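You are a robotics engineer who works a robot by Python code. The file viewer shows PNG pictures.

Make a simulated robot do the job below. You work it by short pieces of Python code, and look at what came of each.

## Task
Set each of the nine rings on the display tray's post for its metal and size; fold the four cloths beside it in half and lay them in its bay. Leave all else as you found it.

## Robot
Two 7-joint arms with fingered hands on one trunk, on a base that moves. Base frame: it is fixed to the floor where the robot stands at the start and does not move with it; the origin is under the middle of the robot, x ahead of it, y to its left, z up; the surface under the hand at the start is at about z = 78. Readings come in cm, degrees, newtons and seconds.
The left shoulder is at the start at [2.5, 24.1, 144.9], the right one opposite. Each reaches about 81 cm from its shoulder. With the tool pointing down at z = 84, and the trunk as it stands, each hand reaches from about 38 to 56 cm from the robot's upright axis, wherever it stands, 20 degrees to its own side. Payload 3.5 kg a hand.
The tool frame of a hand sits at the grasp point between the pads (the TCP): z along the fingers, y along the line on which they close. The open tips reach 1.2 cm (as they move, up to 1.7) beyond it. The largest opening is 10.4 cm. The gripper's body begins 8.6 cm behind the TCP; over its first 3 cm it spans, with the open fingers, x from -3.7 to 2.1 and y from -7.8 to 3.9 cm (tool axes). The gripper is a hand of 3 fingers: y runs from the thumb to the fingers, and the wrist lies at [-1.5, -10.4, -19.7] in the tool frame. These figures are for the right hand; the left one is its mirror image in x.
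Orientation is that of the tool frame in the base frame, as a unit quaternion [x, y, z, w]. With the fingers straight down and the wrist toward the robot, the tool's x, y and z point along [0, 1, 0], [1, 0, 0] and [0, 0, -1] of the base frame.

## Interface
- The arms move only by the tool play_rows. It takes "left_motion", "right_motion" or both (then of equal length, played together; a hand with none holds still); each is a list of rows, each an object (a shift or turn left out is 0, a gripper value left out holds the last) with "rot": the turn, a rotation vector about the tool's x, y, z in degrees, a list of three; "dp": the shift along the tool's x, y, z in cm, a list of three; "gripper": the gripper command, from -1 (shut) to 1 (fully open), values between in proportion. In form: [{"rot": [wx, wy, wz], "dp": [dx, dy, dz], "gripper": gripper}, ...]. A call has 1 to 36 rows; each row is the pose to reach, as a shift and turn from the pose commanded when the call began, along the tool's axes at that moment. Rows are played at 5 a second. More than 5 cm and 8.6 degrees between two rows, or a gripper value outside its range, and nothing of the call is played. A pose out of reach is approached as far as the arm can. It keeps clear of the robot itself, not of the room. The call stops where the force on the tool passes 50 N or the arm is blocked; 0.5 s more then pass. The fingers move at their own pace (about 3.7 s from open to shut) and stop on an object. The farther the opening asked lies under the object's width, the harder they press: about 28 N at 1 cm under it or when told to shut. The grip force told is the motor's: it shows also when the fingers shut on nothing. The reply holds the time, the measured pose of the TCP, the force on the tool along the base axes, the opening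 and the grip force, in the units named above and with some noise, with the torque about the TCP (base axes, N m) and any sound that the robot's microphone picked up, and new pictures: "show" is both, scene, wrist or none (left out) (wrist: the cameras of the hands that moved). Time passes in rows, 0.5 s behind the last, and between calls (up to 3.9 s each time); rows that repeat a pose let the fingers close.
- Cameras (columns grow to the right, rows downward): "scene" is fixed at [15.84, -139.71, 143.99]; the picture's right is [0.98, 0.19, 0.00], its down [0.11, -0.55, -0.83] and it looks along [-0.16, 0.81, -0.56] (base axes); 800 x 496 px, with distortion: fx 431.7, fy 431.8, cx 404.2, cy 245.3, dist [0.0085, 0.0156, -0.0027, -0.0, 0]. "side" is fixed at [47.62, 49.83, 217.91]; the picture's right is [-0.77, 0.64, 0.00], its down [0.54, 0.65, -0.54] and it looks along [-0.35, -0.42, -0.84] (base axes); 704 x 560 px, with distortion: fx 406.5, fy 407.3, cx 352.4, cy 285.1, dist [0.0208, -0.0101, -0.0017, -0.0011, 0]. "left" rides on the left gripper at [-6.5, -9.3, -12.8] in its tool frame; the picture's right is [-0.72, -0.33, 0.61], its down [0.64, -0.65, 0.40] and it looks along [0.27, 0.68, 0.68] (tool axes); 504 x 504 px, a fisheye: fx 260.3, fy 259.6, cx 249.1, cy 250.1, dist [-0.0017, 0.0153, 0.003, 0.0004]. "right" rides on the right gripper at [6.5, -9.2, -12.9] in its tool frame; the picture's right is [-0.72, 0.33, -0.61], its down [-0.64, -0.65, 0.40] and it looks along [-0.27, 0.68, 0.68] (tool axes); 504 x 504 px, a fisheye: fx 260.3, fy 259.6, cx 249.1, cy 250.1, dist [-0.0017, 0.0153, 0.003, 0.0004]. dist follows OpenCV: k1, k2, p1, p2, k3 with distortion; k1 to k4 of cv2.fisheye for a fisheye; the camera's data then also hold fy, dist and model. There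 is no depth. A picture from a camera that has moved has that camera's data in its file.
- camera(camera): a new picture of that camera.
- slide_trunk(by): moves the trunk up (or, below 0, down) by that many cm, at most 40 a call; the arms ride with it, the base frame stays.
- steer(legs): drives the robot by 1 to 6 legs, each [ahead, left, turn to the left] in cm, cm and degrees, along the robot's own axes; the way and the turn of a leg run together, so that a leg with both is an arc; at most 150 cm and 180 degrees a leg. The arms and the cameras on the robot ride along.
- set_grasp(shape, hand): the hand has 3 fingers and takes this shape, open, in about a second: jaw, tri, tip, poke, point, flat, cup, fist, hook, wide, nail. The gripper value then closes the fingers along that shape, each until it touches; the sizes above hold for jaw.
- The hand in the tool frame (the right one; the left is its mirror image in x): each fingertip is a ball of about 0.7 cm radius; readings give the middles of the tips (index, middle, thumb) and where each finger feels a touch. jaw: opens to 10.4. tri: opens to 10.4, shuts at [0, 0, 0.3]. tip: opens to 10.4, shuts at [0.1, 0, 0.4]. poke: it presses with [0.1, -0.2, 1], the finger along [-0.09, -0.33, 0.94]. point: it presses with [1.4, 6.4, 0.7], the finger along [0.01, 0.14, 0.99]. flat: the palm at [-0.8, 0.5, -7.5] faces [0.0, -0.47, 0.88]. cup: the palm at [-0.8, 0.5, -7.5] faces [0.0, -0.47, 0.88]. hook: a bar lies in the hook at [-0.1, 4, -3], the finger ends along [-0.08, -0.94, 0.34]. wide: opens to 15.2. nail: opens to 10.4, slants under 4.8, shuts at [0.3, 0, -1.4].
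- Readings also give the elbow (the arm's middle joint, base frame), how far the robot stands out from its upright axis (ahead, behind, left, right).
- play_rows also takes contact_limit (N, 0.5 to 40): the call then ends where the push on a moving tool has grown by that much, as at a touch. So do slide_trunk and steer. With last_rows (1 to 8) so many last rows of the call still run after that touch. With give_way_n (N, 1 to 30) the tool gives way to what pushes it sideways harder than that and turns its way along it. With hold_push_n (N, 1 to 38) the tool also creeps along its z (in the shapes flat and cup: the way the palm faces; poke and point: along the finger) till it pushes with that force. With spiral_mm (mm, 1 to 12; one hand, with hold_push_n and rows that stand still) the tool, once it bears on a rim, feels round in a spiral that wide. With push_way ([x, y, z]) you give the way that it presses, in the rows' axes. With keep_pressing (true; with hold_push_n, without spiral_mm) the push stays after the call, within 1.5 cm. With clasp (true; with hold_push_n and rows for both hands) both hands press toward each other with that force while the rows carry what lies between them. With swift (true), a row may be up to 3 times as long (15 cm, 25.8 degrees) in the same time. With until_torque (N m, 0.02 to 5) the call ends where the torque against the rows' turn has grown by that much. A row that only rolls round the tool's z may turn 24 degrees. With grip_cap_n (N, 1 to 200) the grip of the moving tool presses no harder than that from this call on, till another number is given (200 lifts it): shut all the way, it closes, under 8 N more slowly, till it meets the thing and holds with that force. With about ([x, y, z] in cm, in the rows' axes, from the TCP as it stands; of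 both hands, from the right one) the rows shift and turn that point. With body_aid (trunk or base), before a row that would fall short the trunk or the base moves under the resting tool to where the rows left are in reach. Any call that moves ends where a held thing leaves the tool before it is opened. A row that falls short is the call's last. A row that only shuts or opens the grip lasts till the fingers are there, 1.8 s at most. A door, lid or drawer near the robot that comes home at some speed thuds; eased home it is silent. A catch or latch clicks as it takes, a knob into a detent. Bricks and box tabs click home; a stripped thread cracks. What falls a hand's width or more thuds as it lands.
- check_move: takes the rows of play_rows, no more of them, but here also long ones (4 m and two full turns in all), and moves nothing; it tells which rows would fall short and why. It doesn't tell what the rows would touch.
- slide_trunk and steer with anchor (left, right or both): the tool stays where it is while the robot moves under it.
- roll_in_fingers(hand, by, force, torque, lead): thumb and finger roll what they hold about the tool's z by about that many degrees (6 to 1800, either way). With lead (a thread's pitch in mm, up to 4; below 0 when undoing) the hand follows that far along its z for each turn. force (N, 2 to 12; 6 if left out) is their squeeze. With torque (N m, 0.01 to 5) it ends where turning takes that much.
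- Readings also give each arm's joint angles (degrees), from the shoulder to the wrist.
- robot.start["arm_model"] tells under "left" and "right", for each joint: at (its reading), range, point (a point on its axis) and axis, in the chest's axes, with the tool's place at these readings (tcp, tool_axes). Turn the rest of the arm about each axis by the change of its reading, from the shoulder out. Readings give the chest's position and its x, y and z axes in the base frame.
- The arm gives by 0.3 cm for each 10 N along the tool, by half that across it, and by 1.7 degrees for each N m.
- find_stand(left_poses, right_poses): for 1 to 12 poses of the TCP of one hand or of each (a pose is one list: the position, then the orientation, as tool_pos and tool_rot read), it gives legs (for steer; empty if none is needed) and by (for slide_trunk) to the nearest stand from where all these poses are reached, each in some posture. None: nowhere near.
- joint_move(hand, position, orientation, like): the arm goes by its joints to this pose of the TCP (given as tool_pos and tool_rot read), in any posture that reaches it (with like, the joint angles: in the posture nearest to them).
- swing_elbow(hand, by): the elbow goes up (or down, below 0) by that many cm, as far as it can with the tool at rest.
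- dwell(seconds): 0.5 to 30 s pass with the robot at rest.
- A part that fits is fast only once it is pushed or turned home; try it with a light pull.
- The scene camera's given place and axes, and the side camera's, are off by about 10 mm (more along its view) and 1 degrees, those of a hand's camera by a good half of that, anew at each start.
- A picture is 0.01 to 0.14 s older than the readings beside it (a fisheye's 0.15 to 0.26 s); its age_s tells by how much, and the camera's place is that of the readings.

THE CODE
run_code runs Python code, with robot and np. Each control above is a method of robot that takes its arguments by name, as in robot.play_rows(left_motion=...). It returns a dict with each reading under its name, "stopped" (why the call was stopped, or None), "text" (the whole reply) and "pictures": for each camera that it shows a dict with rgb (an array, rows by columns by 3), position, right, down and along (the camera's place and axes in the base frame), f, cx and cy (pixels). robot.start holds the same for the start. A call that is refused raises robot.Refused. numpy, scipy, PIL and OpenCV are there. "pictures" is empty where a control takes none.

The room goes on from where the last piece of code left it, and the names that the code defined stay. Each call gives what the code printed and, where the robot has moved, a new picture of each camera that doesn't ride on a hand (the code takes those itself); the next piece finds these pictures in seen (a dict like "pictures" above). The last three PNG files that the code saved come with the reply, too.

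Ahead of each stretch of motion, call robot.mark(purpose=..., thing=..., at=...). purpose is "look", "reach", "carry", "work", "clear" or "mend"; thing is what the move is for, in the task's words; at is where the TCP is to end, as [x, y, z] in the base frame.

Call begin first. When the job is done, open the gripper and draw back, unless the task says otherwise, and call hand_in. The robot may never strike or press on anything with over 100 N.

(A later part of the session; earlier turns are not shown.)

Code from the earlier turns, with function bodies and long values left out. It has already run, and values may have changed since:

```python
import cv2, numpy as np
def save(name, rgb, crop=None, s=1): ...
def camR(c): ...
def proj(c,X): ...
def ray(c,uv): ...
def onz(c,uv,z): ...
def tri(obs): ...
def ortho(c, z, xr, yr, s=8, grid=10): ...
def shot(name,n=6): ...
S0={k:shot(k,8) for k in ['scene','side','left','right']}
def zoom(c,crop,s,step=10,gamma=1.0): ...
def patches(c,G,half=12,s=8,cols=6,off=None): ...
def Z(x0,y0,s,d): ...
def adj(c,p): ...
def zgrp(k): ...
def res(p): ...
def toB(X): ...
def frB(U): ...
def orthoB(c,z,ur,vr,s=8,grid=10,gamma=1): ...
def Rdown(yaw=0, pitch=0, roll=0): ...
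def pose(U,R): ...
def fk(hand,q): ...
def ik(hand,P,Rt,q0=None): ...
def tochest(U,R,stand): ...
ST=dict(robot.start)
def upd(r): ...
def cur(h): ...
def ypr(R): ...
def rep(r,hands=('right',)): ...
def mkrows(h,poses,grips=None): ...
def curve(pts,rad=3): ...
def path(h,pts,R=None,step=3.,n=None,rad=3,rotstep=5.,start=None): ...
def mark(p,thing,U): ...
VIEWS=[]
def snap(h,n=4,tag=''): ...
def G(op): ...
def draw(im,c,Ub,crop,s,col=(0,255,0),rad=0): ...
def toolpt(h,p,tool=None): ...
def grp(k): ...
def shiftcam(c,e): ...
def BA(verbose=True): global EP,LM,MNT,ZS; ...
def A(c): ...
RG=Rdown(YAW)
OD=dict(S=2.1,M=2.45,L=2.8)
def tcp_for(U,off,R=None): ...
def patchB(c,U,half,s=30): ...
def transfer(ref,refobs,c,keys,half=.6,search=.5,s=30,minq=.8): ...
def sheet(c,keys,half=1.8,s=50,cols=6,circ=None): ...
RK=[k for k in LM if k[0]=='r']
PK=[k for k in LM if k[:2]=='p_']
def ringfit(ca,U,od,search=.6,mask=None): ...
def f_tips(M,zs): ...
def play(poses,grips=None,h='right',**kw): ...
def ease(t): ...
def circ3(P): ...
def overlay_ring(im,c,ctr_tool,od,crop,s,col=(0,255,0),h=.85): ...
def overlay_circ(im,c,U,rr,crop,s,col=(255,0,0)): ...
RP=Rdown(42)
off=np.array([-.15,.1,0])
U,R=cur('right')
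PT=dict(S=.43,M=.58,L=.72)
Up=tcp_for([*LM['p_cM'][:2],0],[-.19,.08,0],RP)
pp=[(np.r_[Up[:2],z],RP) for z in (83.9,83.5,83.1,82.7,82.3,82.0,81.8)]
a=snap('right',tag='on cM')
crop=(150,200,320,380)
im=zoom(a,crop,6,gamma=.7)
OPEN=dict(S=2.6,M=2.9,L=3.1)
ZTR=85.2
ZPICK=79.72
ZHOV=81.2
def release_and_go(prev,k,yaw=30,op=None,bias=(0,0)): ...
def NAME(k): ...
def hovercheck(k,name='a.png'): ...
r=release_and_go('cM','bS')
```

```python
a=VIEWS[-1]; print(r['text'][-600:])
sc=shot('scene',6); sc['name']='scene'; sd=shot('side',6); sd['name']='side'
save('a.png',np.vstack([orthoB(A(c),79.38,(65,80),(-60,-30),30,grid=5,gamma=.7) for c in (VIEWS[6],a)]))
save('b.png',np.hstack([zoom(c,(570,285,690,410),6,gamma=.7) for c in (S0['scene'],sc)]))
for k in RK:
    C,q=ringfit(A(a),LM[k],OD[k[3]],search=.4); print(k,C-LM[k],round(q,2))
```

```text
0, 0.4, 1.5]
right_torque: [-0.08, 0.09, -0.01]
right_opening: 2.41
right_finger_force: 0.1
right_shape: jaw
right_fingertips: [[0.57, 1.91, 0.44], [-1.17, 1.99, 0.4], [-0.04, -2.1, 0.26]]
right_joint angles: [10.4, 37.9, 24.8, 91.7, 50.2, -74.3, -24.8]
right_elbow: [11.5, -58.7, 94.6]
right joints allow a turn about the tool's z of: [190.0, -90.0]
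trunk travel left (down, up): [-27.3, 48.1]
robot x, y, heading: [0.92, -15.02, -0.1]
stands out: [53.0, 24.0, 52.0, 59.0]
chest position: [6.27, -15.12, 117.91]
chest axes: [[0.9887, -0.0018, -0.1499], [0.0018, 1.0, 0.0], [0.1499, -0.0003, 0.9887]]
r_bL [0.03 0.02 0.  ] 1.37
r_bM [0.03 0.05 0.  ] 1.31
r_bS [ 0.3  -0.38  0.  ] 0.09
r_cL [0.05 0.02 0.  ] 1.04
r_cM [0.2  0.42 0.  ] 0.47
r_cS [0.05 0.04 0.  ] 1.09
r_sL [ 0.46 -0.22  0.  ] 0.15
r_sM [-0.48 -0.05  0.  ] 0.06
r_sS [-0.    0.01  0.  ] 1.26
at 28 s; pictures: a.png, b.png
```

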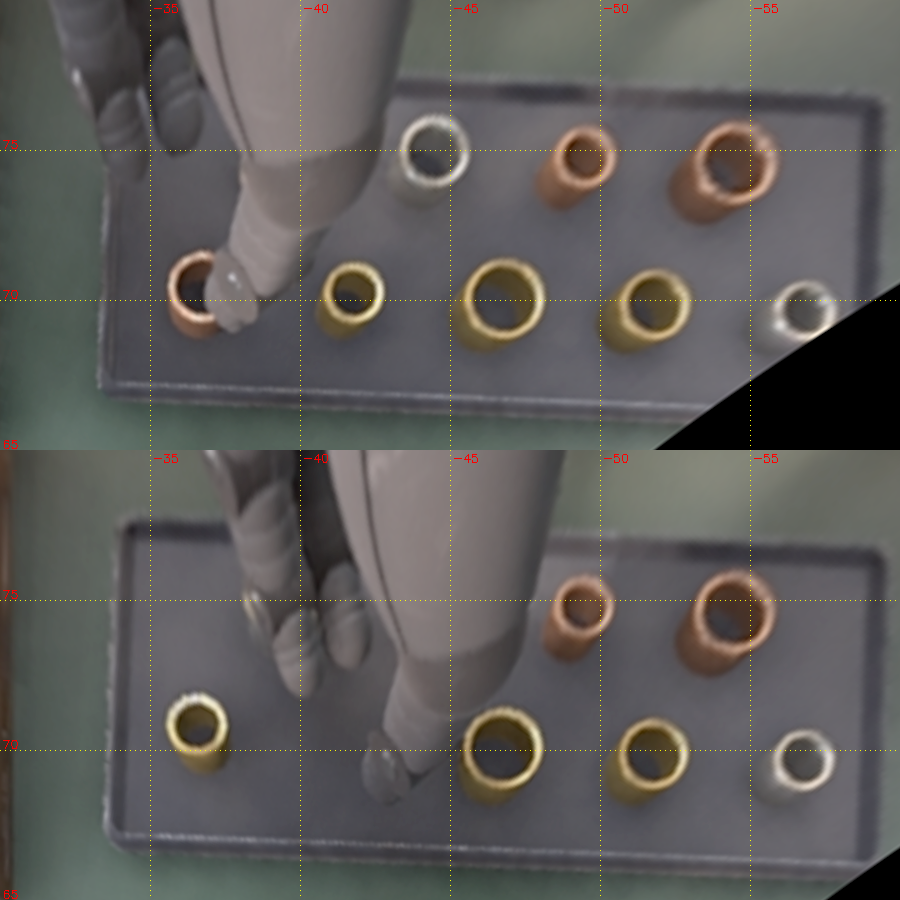

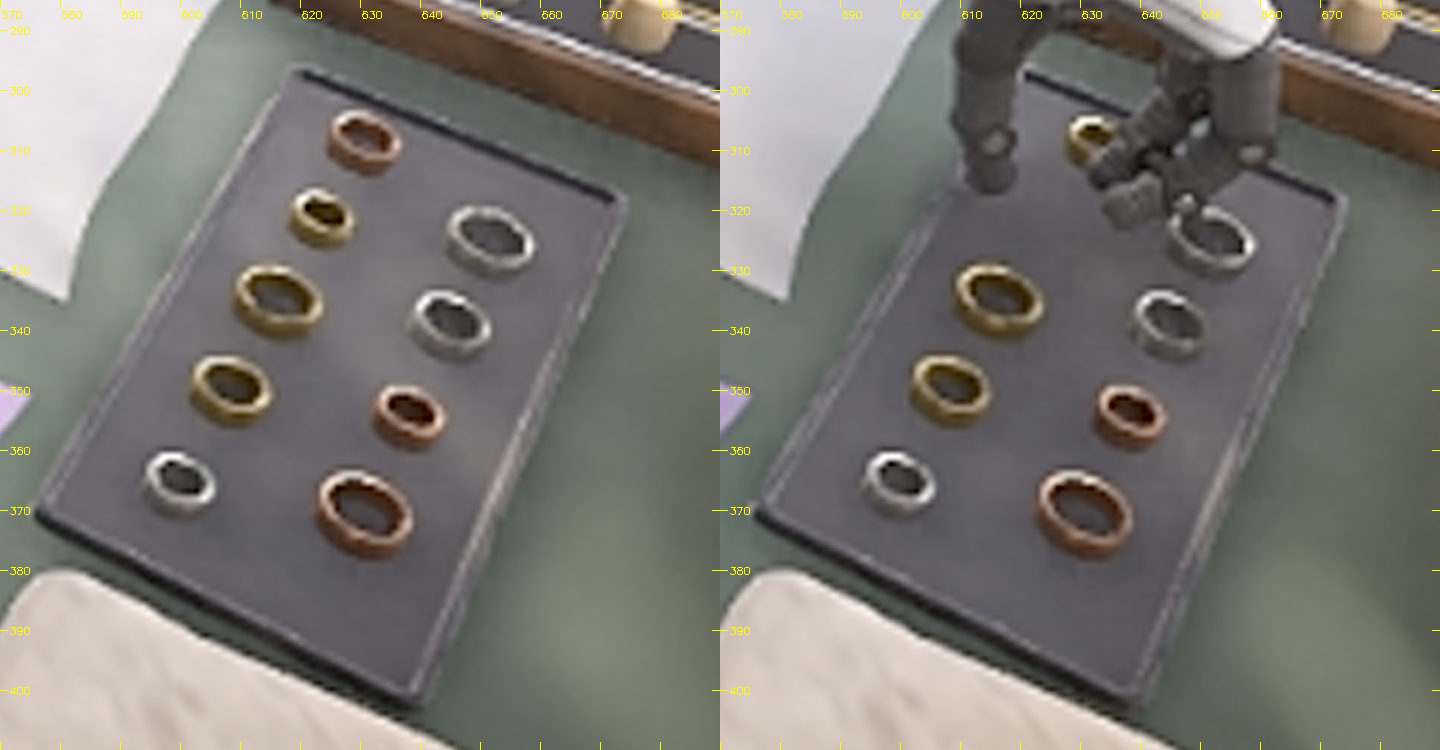

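```python
C,q=ringfit(A(a),[70.85,-36.55,79.38],2.1,search=.4); print(C,q); LM['r_bS']=C
Ut=tcp_for([*C[:2],ZHOV],[-.2,.05,0],RG); U,_=cur('right')
mark('reach',NAME('bS'),[*Ut[:2],ZPICK])
r=play(path('right',[(U+Ut)/2+[0,0,.6],Ut],RG,n=6)); rep(r); hovercheck('bS')
```

```text
[ 70.86 -36.55  79.38] 1.3925982636492735
t 29.5 stopped: None
  right U [ 70.71 -36.4   81.21] ypr [30.04 -0.16  0.01] F [ 0.23 -0.99  0.4 ] open 2.41 grip 0.1 tips [[0.57, 1.91, 0.44], [-1.17, 1.99, 0.4], [-0.04, -2.1, 0.26]] q [14.5, 35.0, 18.0, 94.5, 44.3, -74.7, -18.2]
ring seen vs map [-0.05  0.2   0.  ] 1.01 map in tool [-0.21  0.06  1.83]
at 30 s; pictures: scene, side, a.png
```

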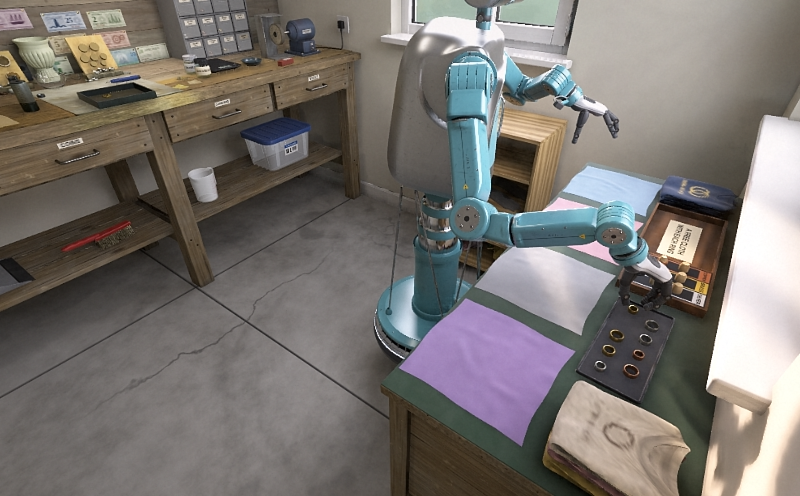

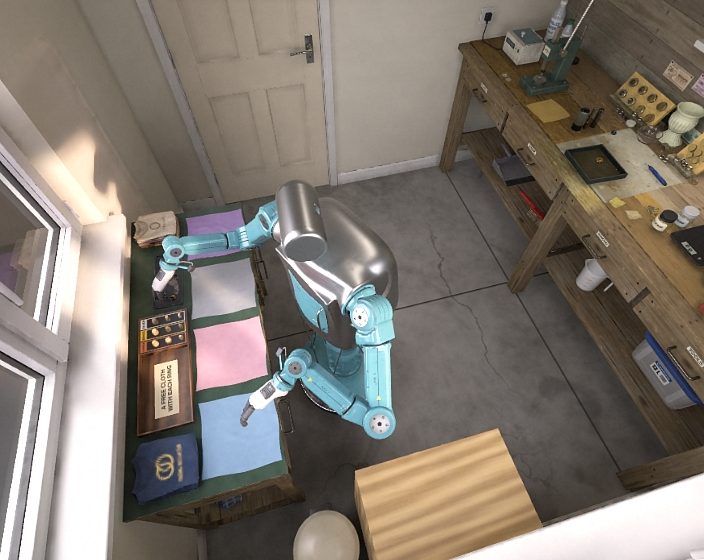

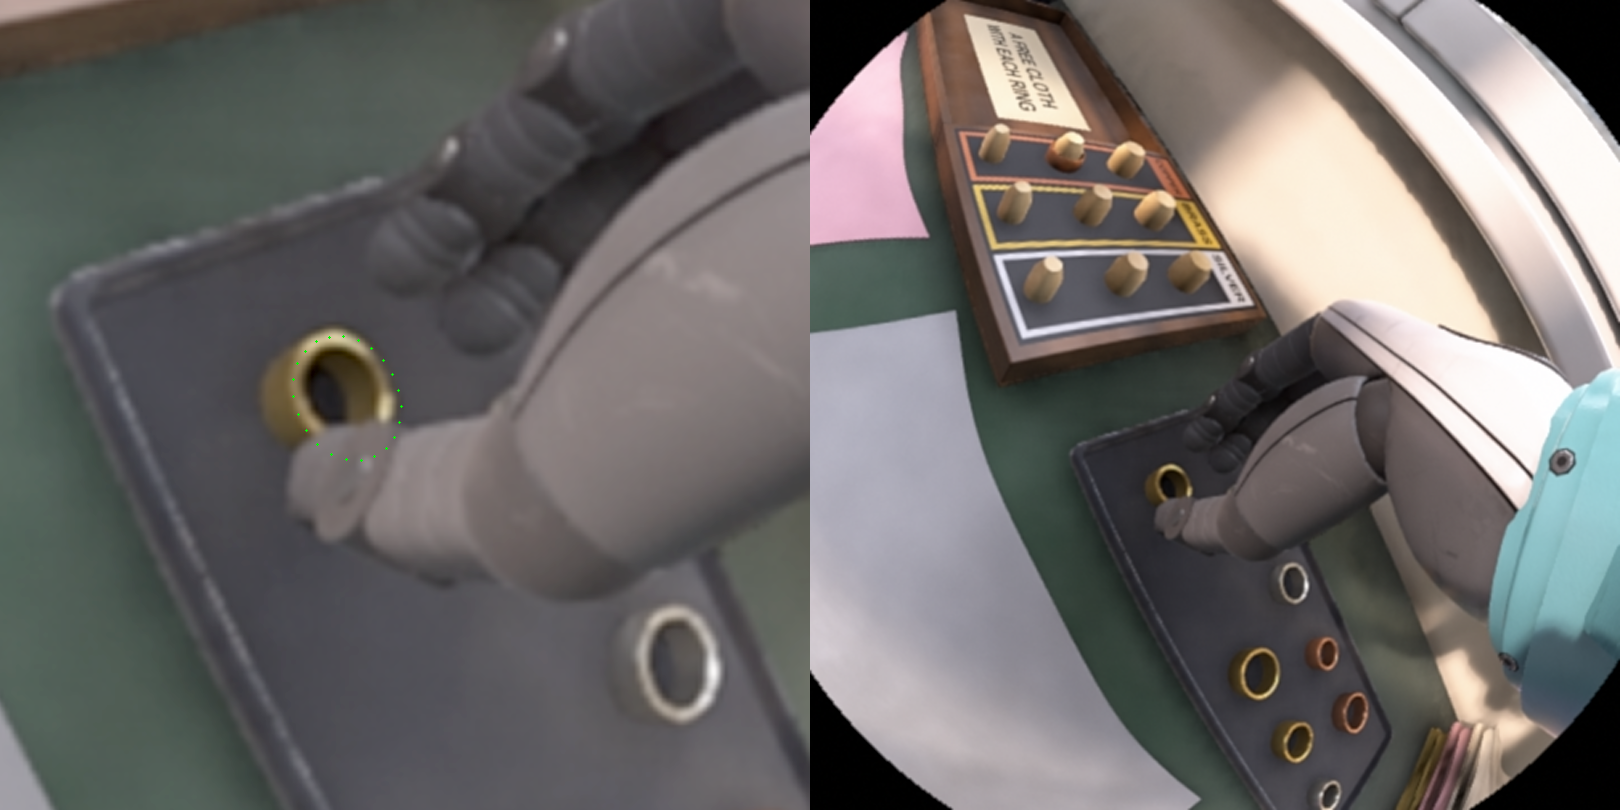

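```python
ZPICK=79.68
def pick(k,yaw=30,bias=(0,0),z=None):
    R=Rdown(yaw); z=z or ZPICK; U,_=cur('right')
    Ut=tcp_for([*LM['r_'+k][:2],z],[-.2+bias[0],.05+bias[1],0],R)
    mark('reach',NAME(k),Ut)
    pp=[(np.r_[Ut[:2],zz],R) for zz in (U[2]-.4,U[2]-.85,z+.25,z+.06,z)]
    r=play(pp,contact_limit=4); rep(r)
    if cur('right')[0][2]>z+.2: print('STOPPED HIGH',r.get('right_touch')); return False
    r=upd(robot.play_rows(right_motion=[dict(gripper=-1)],grip_cap_n=8)); rep(r); t=r.get('right_touch'); print(t)
    ok=t is not None and all(x is not None for x in t) and abs(ST['right_opening']-(OD[k[1]]-.9))<.35
    if not ok: print('GRIP DOUBTFUL')
    return ok
def inhand():
    c,rr=circ3(ST['right_fingertips']); return np.array([c[0]+.04,c[1]+.02,0])
def carry(k,name='a.png'):
    off=inhand(); U,R=cur('right'); Up=tcp_for([*LM['p_'+k][:2],84.2],off,RP)
    mark('carry',NAME(k),[*Up[:2],81.8])
    d=np.linalg.norm(Up[:2]-U[:2]); n=int(np.ceil((d+5)*1.875/4.0))
    r=play(path('right',[[U[0],U[1],ZTR],[Up[0],Up[1],ZTR],Up],RP,n=n,rad=3)); rep(r); print(r.get('right_touch'),'off',inhand())
    a=snap('right',tag='over '+k); off=inhand()
    crop=(160,225,320,385); im=zoom(a,crop,5,gamma=.7,step=0); overlay_ring(im,a,[off[0],off[1],.3],OD[k[1]],crop,5)
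    for kk in PK: overlay_circ(im,a,LM[kk],PT[kk[3]],crop,5)
    save(name,np.hstack([im,cv2.resize(a['rgb'],(800,800),interpolation=cv2.INTER_CUBIC)]))
def thread(k,d=(0,0),name='b.png'):
    off=inhand()+[d[0],d[1],0]; Up=tcp_for([*LM['p_'+k][:2],0],off,RP)
    mark('carry',NAME(k),[*Up[:2],81.8])
    r=play([(np.r_[Up[:2],z],RP) for z in (83.9,83.45,83.0,82.55,82.15,81.9,81.78)],contact_limit=3); rep(r); print(r.get('right_touch'))
    a=snap('right',tag='on '+k); crop=(160,225,320,385); save(name,zoom(a,crop,3.5,gamma=.7,step=0))
    return cur('right')[0][2]<82.0
if pick('bS'): carry('bS')
```

```text
t 30.8 stopped: None
  right U [ 70.74 -36.42  79.72] ypr [30.04  0.32 -0.02] F [-0.17 -0.84  1.1 ] open 2.41 grip 0.1 tips [[0.57, 1.91, 0.44], [-1.17, 1.99, 0.4], [-0.04, -2.1, 0.26]] q [13.7, 34.1, 17.9, 92.9, 44.2, -71.9, -19.7]
t 32.1 stopped: None
  right U [ 70.73 -36.43  79.73] ypr [30.04  0.41  0.06] F [-0.02 -0.45  1.4 ] open 0.82 grip 5.8 tips [[0.69, 1.29, 0.49], [-1.06, 1.3, 0.41], [-0.09, -1.5, 0.34]] q [13.7, 34.1, 17.9, 92.9, 44.2, -72.0, -19.7]
[[0.44, 0.75, 0.46], [-0.69, 0.81, 0.47], [-0.13, -0.87, 0.37]]
GRIP DOUBTFUL
at 32 s; pictures: scene, side
```

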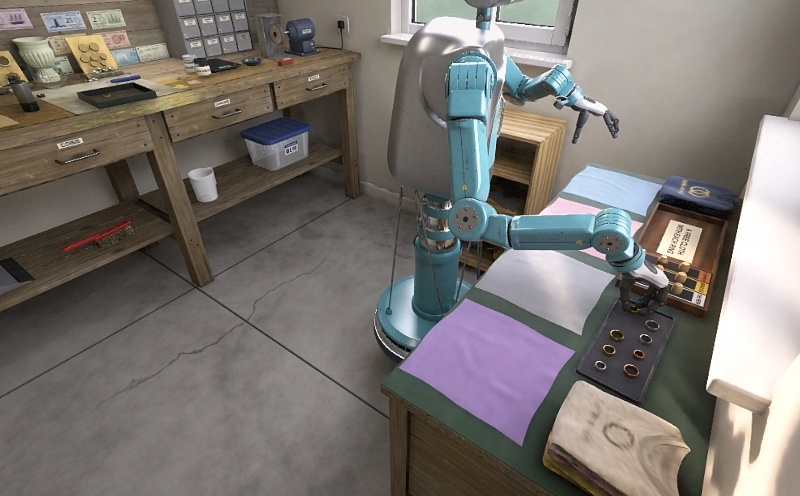

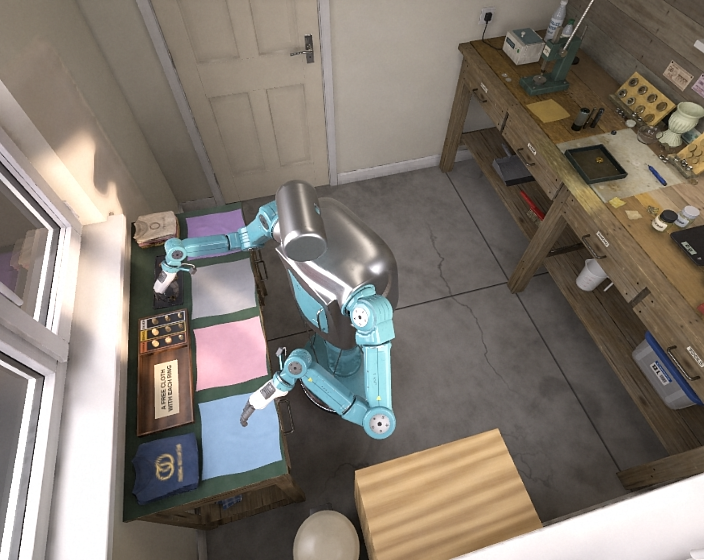

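```python
print(circ3(ST['right_fingertips']),circ3(ST['right_touch']))
def pick(k,yaw=30,bias=(0,0),z=None):
    R=Rdown(yaw); z=z or ZPICK; U,_=cur('right')
    Ut=tcp_for([*LM['r_'+k][:2],z],[-.2+bias[0],.05+bias[1],0],R)
    mark('reach',NAME(k),Ut)
    pp=[(np.r_[Ut[:2],zz],R) for zz in (U[2]-.4,U[2]-.85,z+.25,z+.06,z)]
    r=play(pp,contact_limit=4); rep(r)
    if cur('right')[0][2]>z+.2: print('STOPPED HIGH',r.get('right_touch')); return False
    r=upd(robot.play_rows(right_motion=[dict(gripper=-1)],grip_cap_n=8)); rep(r); t=r.get('right_touch'); c,rr=circ3(ST['right_fingertips']); print(t,c,rr)
    ok=t is not None and all(x is not None for x in t) and abs(rr-(OD[k[1]]/2+.46))<.13
    if not ok: print('GRIP DOUBTFUL')
    return ok
carry('bS')
```

```text
(array([-0.19,  0.03]), np.float64(1.5360127897048375)) (array([-0.16,  0.05]), np.float64(0.9227308433320431))
t 34.5 stopped: None
  right U [ 67.67 -21.45  84.06] ypr [41.77 -0.36  0.3 ] F [ 0.04 -0.09  1.1 ] open 0.92 grip 7.8 tips [[0.69, 1.29, 0.49], [-1.12, 1.22, 0.46], [-0.02, -1.49, 0.36]] q [23.8, 28.2, 1.0, 104.7, 37.6, -82.3, -9.4]
[[0.4, 0.79, 0.44], [-0.85, 0.83, 0.39], [-0.11, -0.94, 0.33]] off [-0.13  0.05  0.  ]
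at 35 s; pictures: scene, side, a.png
```

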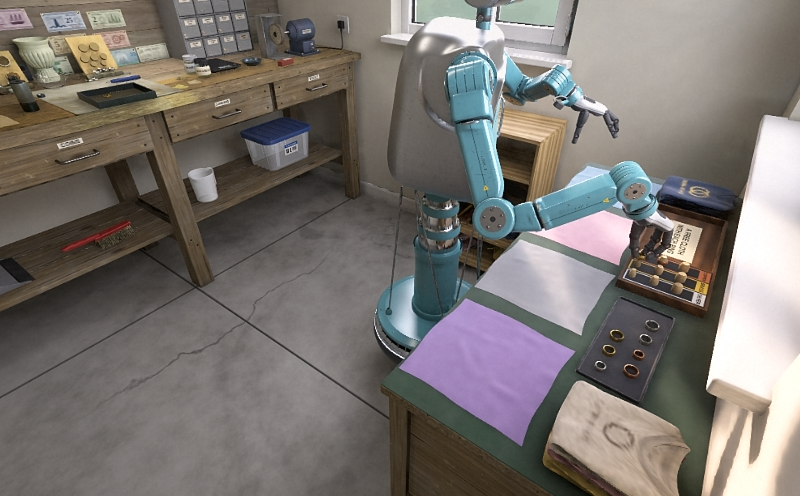

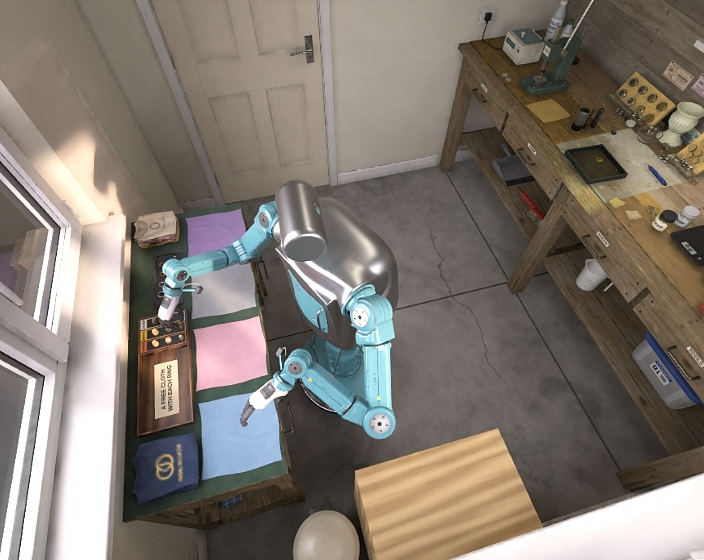

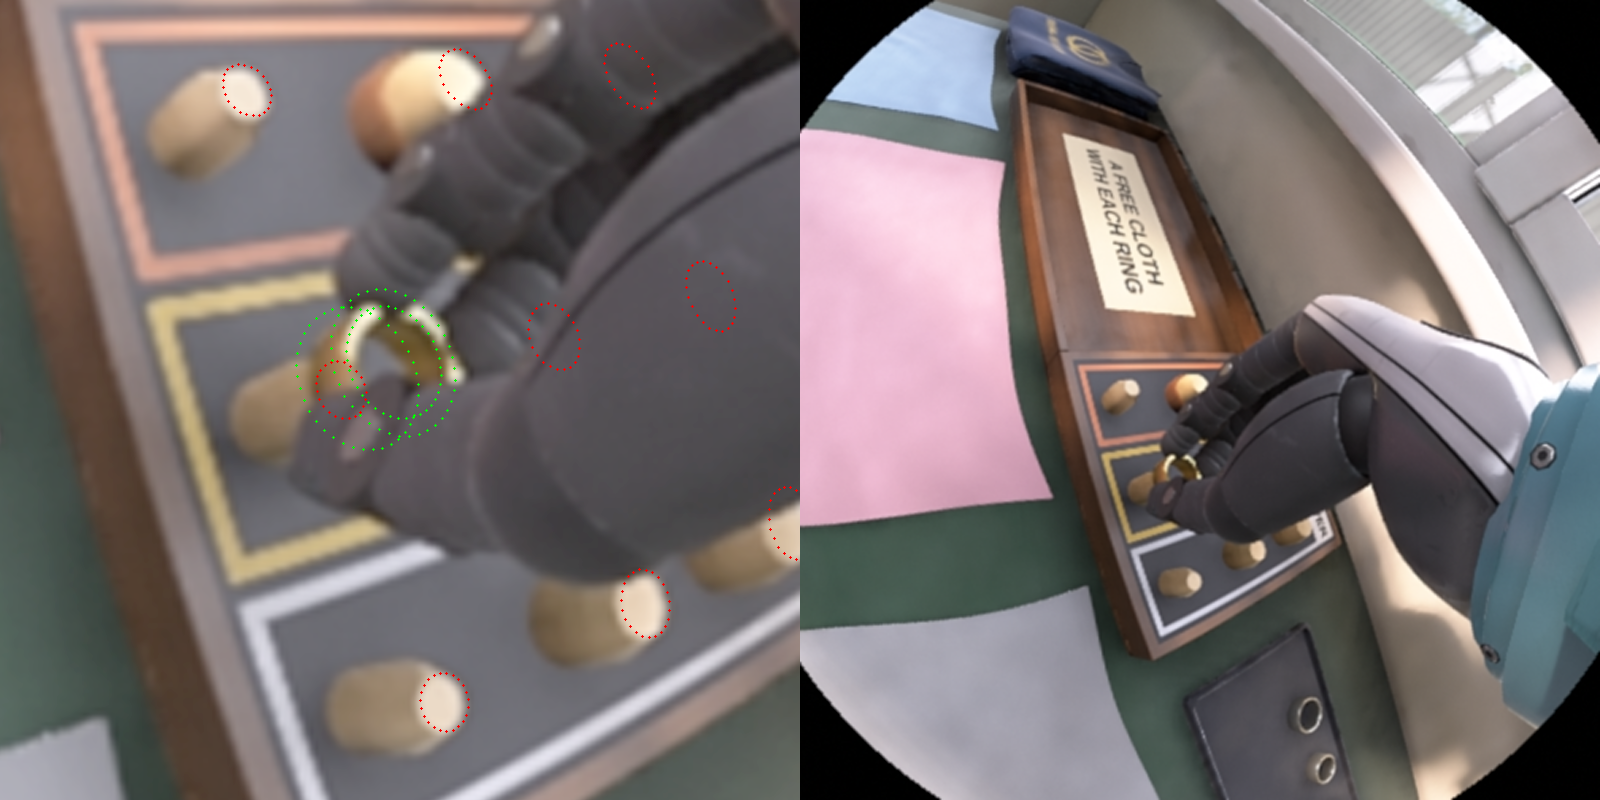

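```python
def inhand():
    c,rr=circ3(ST['right_fingertips']); return np.array([c[0]-.03,c[1]+.02,0])
def release_and_go(prev,k,yaw=30,op=None,bias=(0,0)):
    R=Rdown(yaw); U,Rc=cur('right')
    mark('clear',NAME(prev),[U[0],U[1],ZTR])
    r=upd(robot.play_rows(right_motion=[dict(gripper=G(dict(S=2.2,M=2.55,L=2.9)[prev[1]]))]))
    U,Rc=cur('right')
    Ut=tcp_for([*LM['r_'+k][:2],ZHOV],[-.2+bias[0],.05+bias[1],0],R)
    mark('reach',NAME(k),[*Ut[:2],ZPICK])
    d=np.linalg.norm(Ut[:2]-U[:2]); n=int(np.ceil((d+7)*1.875/4.2))
    pp=path('right',[[U[0],U[1],ZTR],[Ut[0],Ut[1],ZTR],Ut],R,n=n,rad=2.2)
    g=[G(op or OPEN[k[1]]) if (p[0][2]>84.3 or i>n/2) else None for i,p in enumerate(pp)]
    r=play(pp,g); rep(r); return r
OPEN=dict(S=2.6,M=3.0,L=3.35)
if thread('bS'):
    release_and_go('bS','bL'); hovercheck('bL')
```

```text
t 36.2 stopped: None
  right U [ 67.58 -21.47  81.84] ypr [41.7   0.2  -0.28] F [ 0.57 -0.29  1.  ] open 0.95 grip 8.7 tips [[0.63, 1.13, 0.37], [-1.12, 1.22, 0.46], [-0.06, -1.52, 0.27]] q [21.4, 27.5, 0.6, 103.2, 36.4, -78.1, -10.8]
[[0.43, 0.64, 0.35], [-0.81, 0.75, 0.34], [-0.08, -1.01, 0.25]]
t 40.8 stopped: None
  right U [ 70.03 -46.68  81.18] ypr [30.36  0.08 -0.09] F [ 0.55 -0.74  1.7 ] open 3.25 grip 0.0 tips [[0.72, 2.23, 0.39], [-1.1, 2.36, 0.33], [0.04, -2.47, 0.24]] q [9.1, 40.5, 30.4, 85.1, 55.4, -74.3, -33.5]
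ring seen vs map [-0.03  0.02  0.  ] 1.02 map in tool [-0.09 -0.05  1.8 ]
at 41 s; pictures: scene, side, b.png, a.png
```

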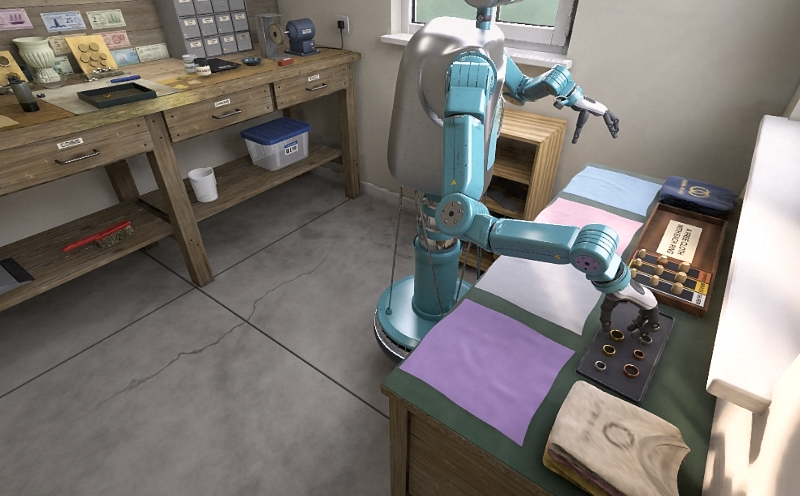

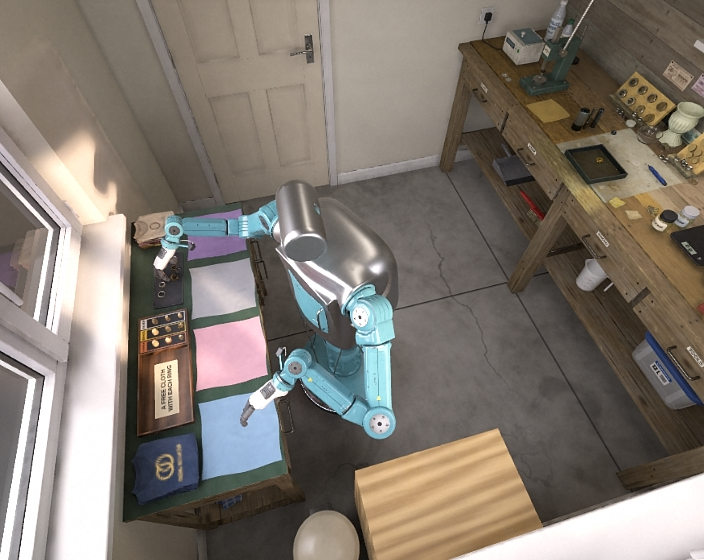

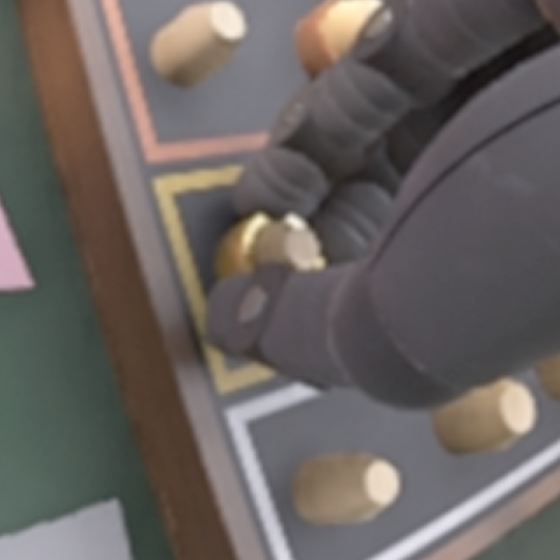

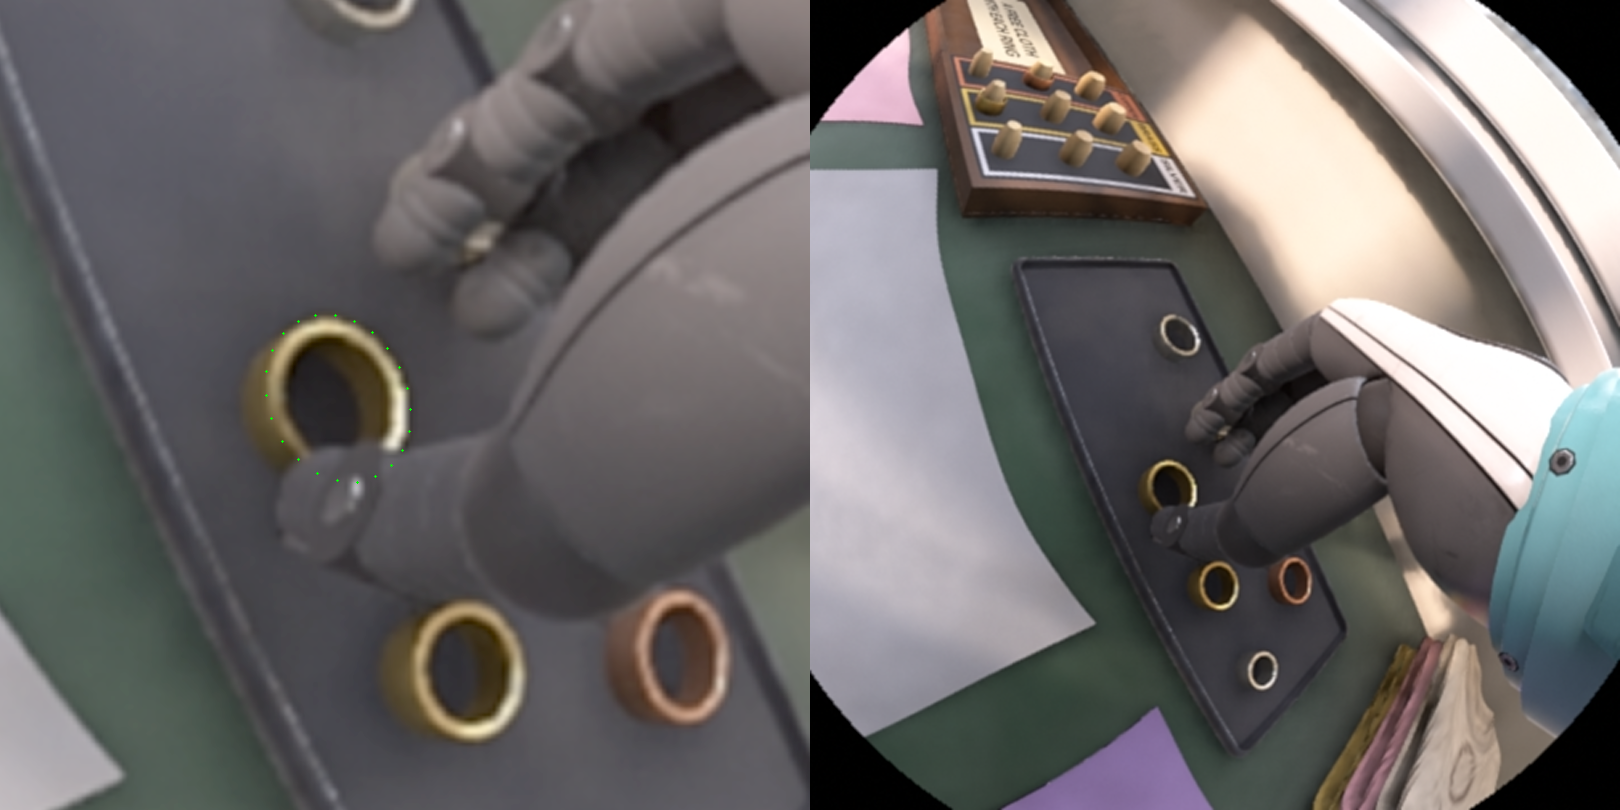

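```python
ims=[]
for c in (VIEWS[2],VIEWS[-1],[v for v in VIEWS if v['tag']=='over cM'][0]):
    crop=(120,0,420,240); im=zoom(c,crop,2,step=0,gamma=1.3)
    for (u,z),col in (((82.4,97.3),(255,0,0)),((82.4,94.3),(0,160,0))):
        for uv in (proj(A(c),frB(np.c_[np.full(60,u),np.linspace(-60,40,60),np.full(60,z)]))-crop[:2])*2: cv2.circle(im,tuple(int(round(x)) for x in uv),1,col,-1)
    ims.append(im)
save('a.png',np.hstack(ims))
```

```text
at 41 s; pictures: a.png
```

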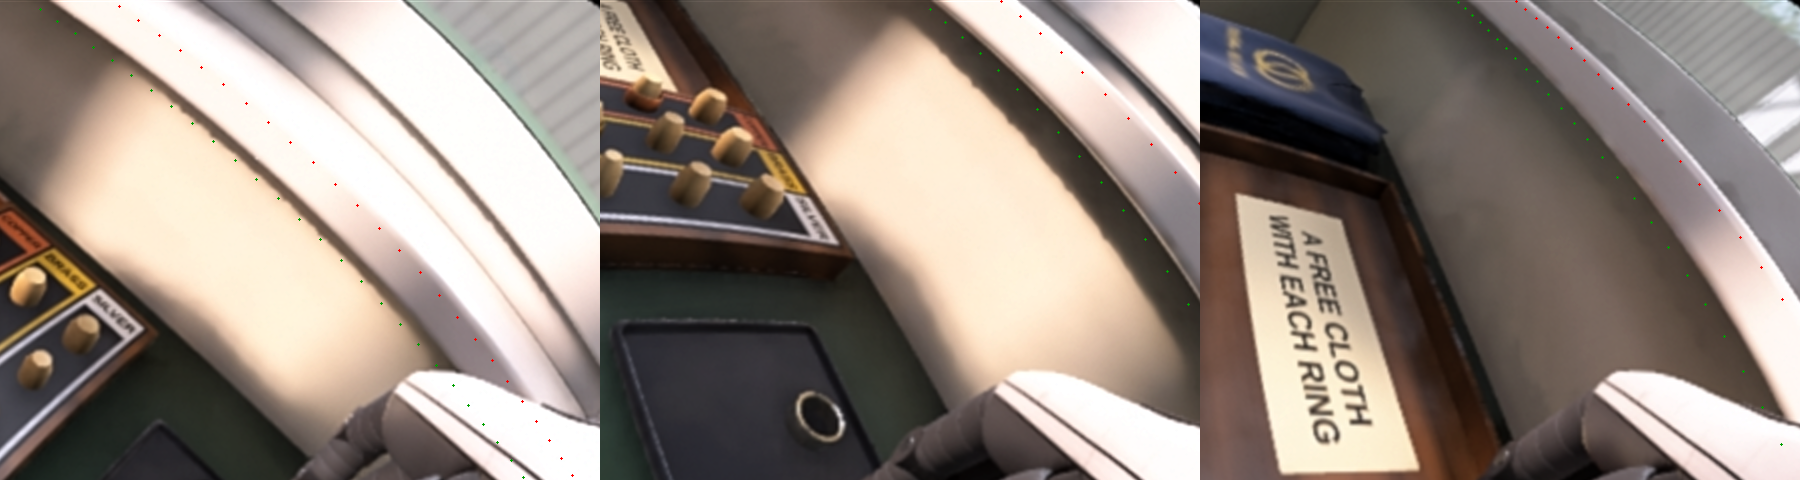

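```python
ZTR=85.0
if pick('bL'): carry('bL')
```

```text
t 42.1 stopped: None
  right U [ 69.9  -46.64  79.69] ypr [30.04  0.08 -0.09] F [0.08 0.8  1.3 ] open 3.25 grip 0.1 tips [[0.72, 2.23, 0.39], [-1.1, 2.36, 0.33], [0.04, -2.47, 0.24]] q [8.7, 39.4, 30.0, 83.9, 54.7, -72.3, -34.3]
t 43.7 stopped: None
  right U [ 69.91 -46.65  79.7 ] ypr [30.04  0.08 -0.09] F [-0.05  0.85  1.3 ] open 1.85 grip 6.2 tips [[0.62, 1.81, 0.37], [-1.06, 1.58, 0.43], [-0.01, -1.73, 0.34]] q [8.7, 39.4, 30.0, 83.9, 54.7, -72.3, -34.3]
[[0.54, 1.32, 0.39], [-0.72, 1.07, 0.36], [-0.05, -1.18, 0.27]] [-0.    0.09] 1.8244582153051674
t 47.2 stopped: None
  right U [ 76.88 -21.54  84.18] ypr [42.02 -0.14  0.19] F [-0.24 -0.44  1.3 ] open 1.89 grip 7.8 tips [[0.55, 1.66, 0.39], [-1.06, 1.58, 0.43], [0.03, -1.7, 0.35]] q [41.1, 27.7, -3.2, 78.1, 39.6, -75.8, -20.0]
[[0.48, 1.31, 0.32], [-0.8, 1.2, 0.35], [-0.04, -1.15, 0.28]] off [-0.21  0.07  0.  ]
at 47 s; pictures: scene, side, a.png
```

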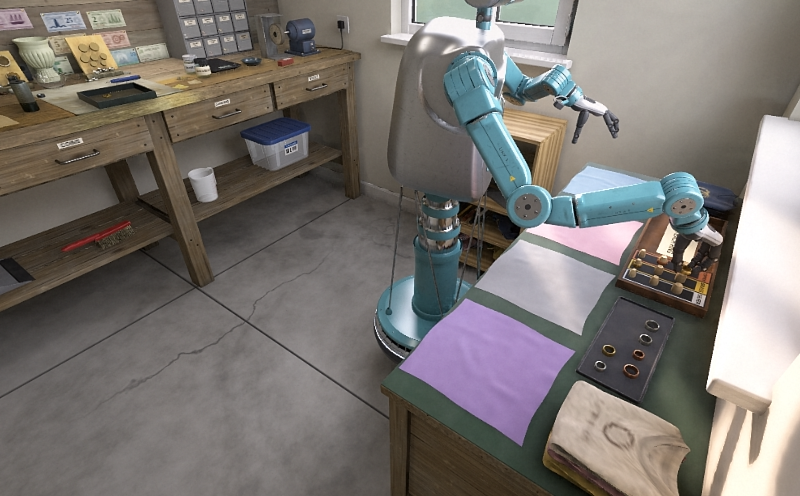

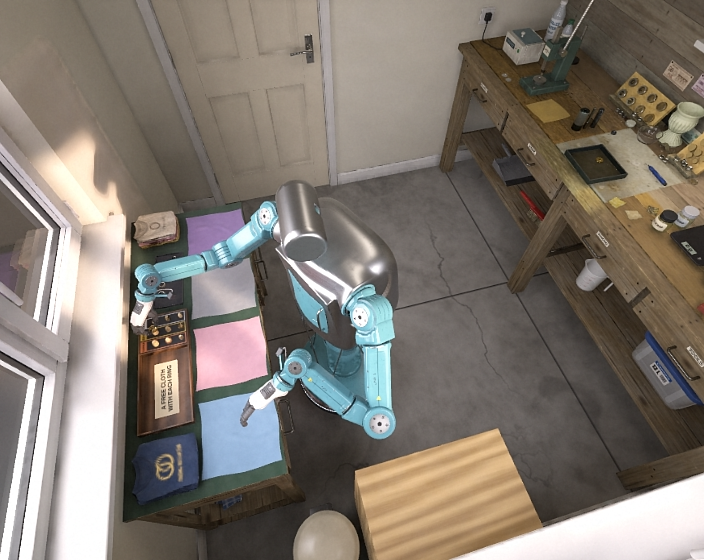

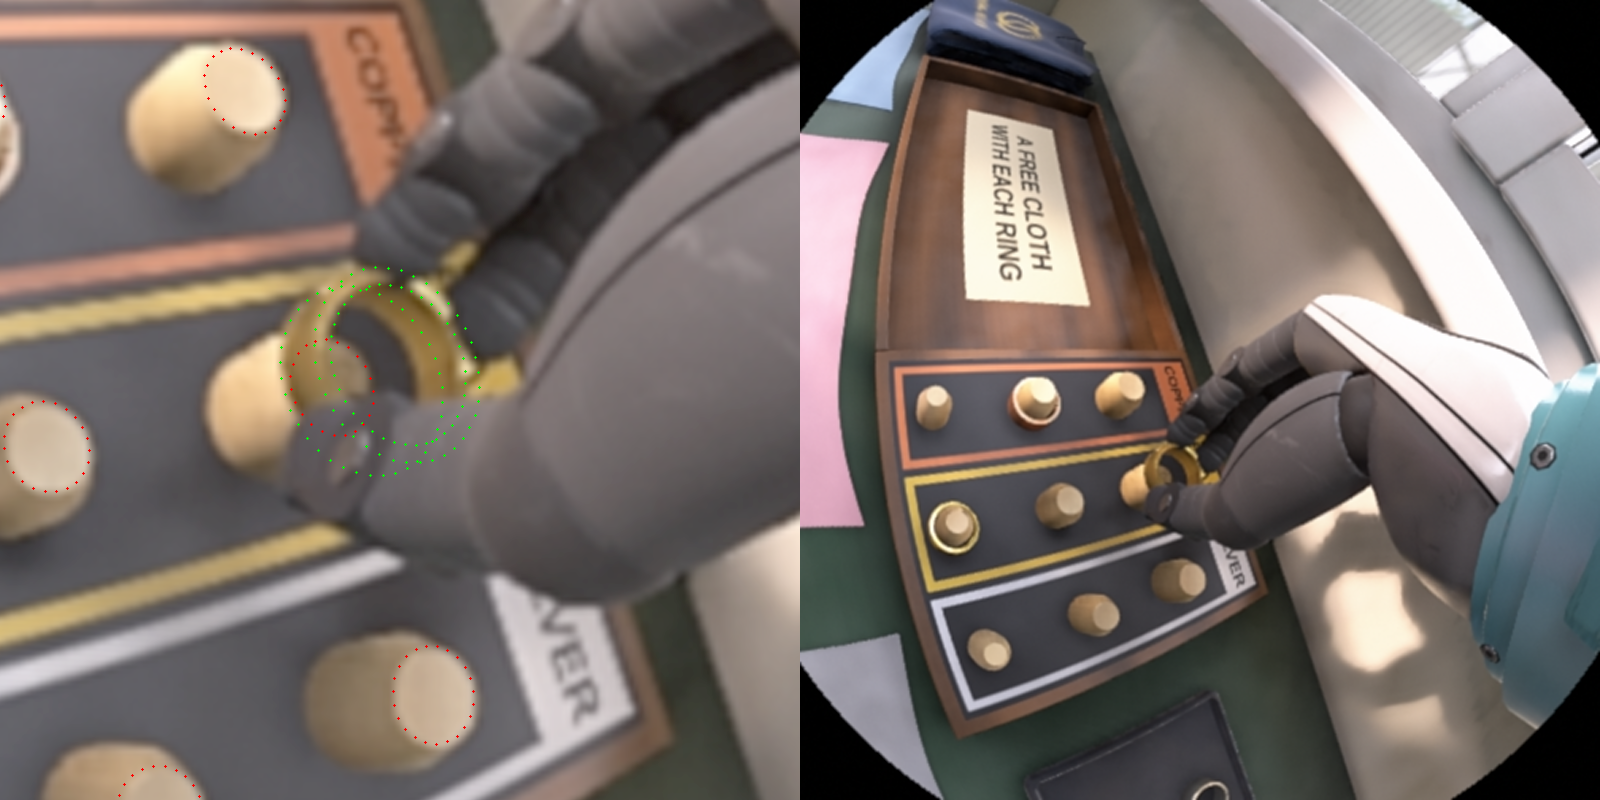

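```python
def inhand(): return np.array([-.2,.06,0])
if thread('bL'):
    release_and_go('bL','bM'); hovercheck('bM')
```

```text
t 48.9 stopped: None
  right U [ 76.75 -21.56  81.73] ypr [41.86 -0.14  0.19] F [ 0.51 -0.65  1.6 ] open 1.87 grip 8.2 tips [[0.55, 1.66, 0.39], [-1.06, 1.58, 0.43], [0.03, -1.7, 0.35]] q [39.5, 27.0, -3.4, 75.8, 39.4, -72.3, -21.5]
[[0.45, 1.37, 0.39], [-0.77, 1.17, 0.38], [-0.01, -1.21, 0.26]]
t 53.8 stopped: None
  right U [ 69.69 -51.7   81.26] ypr [30.28  0.22 -0.42] F [ 0.04 -0.09  1.5 ] open 2.75 grip 0.0 tips [[0.66, 2.19, 0.32], [-1.08, 2.18, 0.36], [0.1, -2.23, 0.35]] q [7.3, 44.1, 34.6, 78.2, 60.5, -73.8, -40.9]
ring seen vs map [-0.11  0.03  0.  ] 0.94 map in tool [-0.15  0.07  1.88]
at 54 s; pictures: scene, side, b.png, a.png
```

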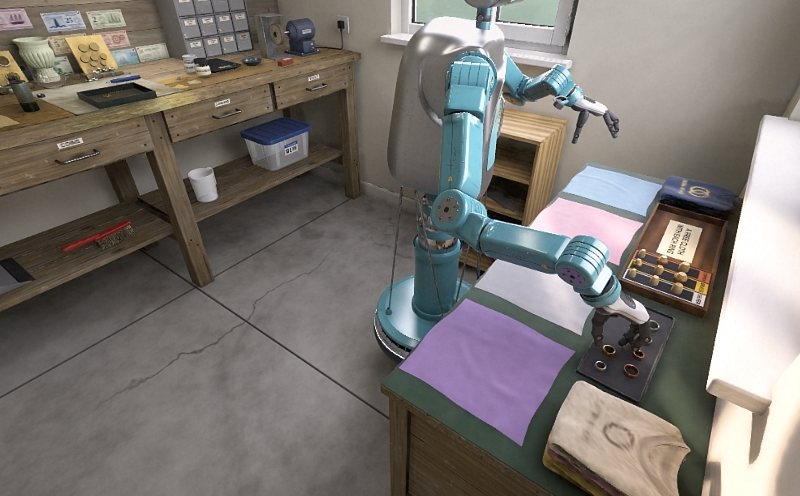

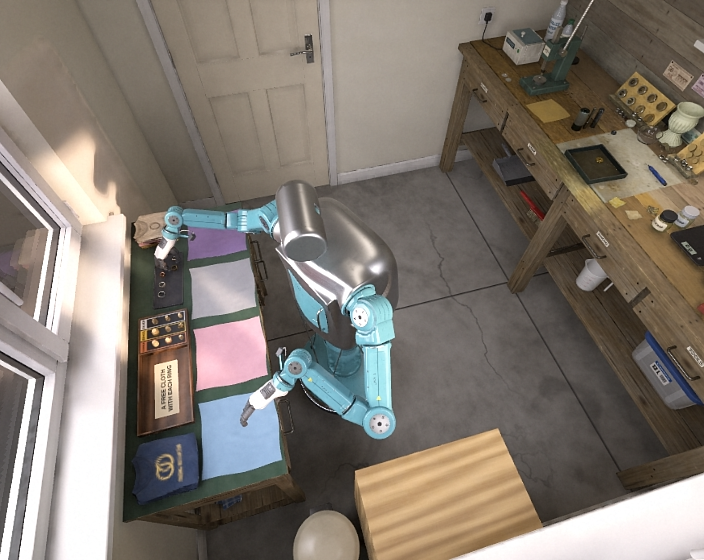

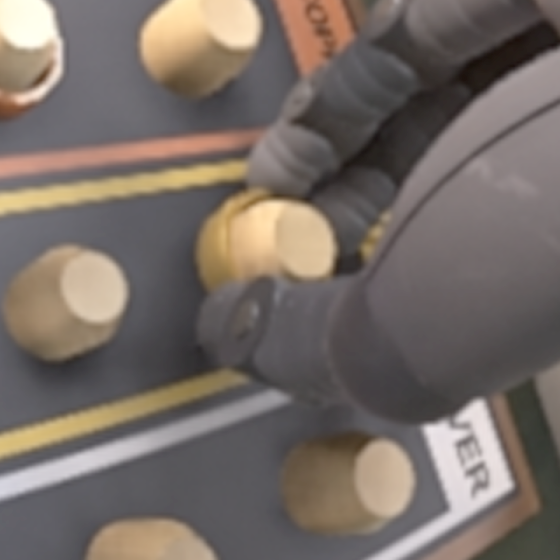

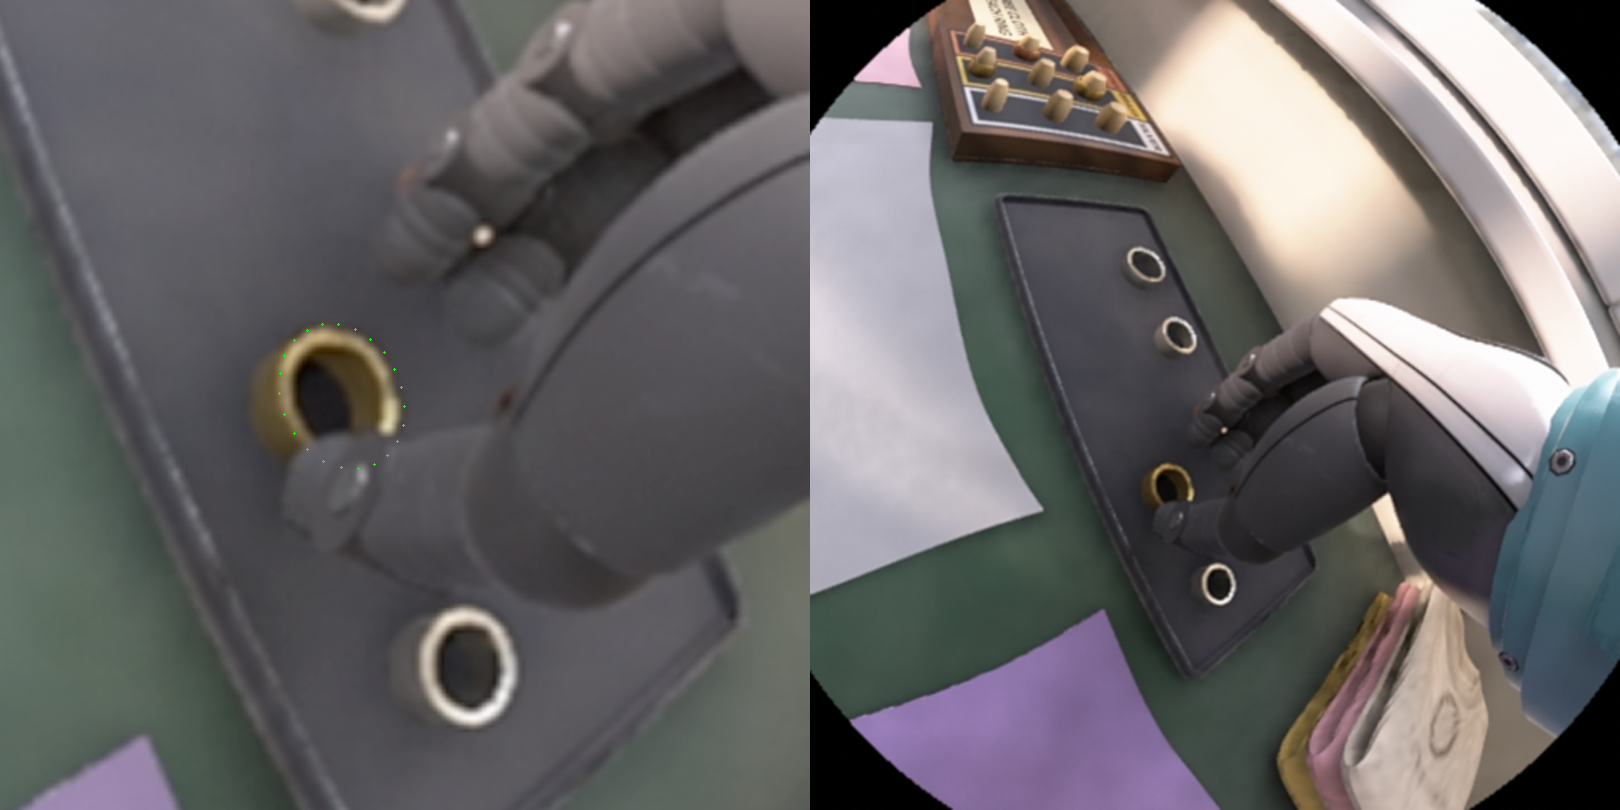

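```python
if pick('bM'): carry('bM')
```

```text
t 55.1 stopped: None
  right U [ 69.7  -51.61  79.7 ] ypr [29.79  0.08  0.08] F [-0.49  0.11  1.8 ] open 2.75 grip 0.1 tips [[0.66, 2.19, 0.32], [-1.08, 2.18, 0.36], [0.1, -2.23, 0.35]] q [7.8, 43.1, 33.8, 76.0, 60.2, -72.1, -42.0]
t 56.5 stopped: None
  right U [ 69.72 -51.6   79.73] ypr [29.79  0.25  0.07] F [-0.09 -0.04  1.8 ] open 1.29 grip 7.7 tips [[0.6, 1.33, 0.45], [-1.04, 1.44, 0.39], [-0.15, -1.68, 0.29]] q [7.8, 43.1, 33.8, 76.0, 60.2, -72.1, -42.0]
[[0.37, 0.93, 0.44], [-0.91, 0.82, 0.44], [-0.26, -1.18, 0.24]] [-0.32 -0.04] 1.6480418545391482
t 60.2 stopped: None
  right U [ 72.15 -21.46  84.12] ypr [41.77 -0.41 -0.02] F [ 0.36 -0.06  1.4 ] open 1.34 grip 8.0 tips [[0.59, 1.3, 0.41], [-1.04, 1.44, 0.39], [-0.15, -1.68, 0.29]] q [31.9, 28.6, -1.5, 92.8, 38.7, -79.3, -13.5]
[[0.44, 0.89, 0.35], [-0.85, 0.88, 0.36], [-0.21, -1.26, 0.27]] off [-0.2   0.06  0.  ]
at 60 s; pictures: scene, side, a.png
```

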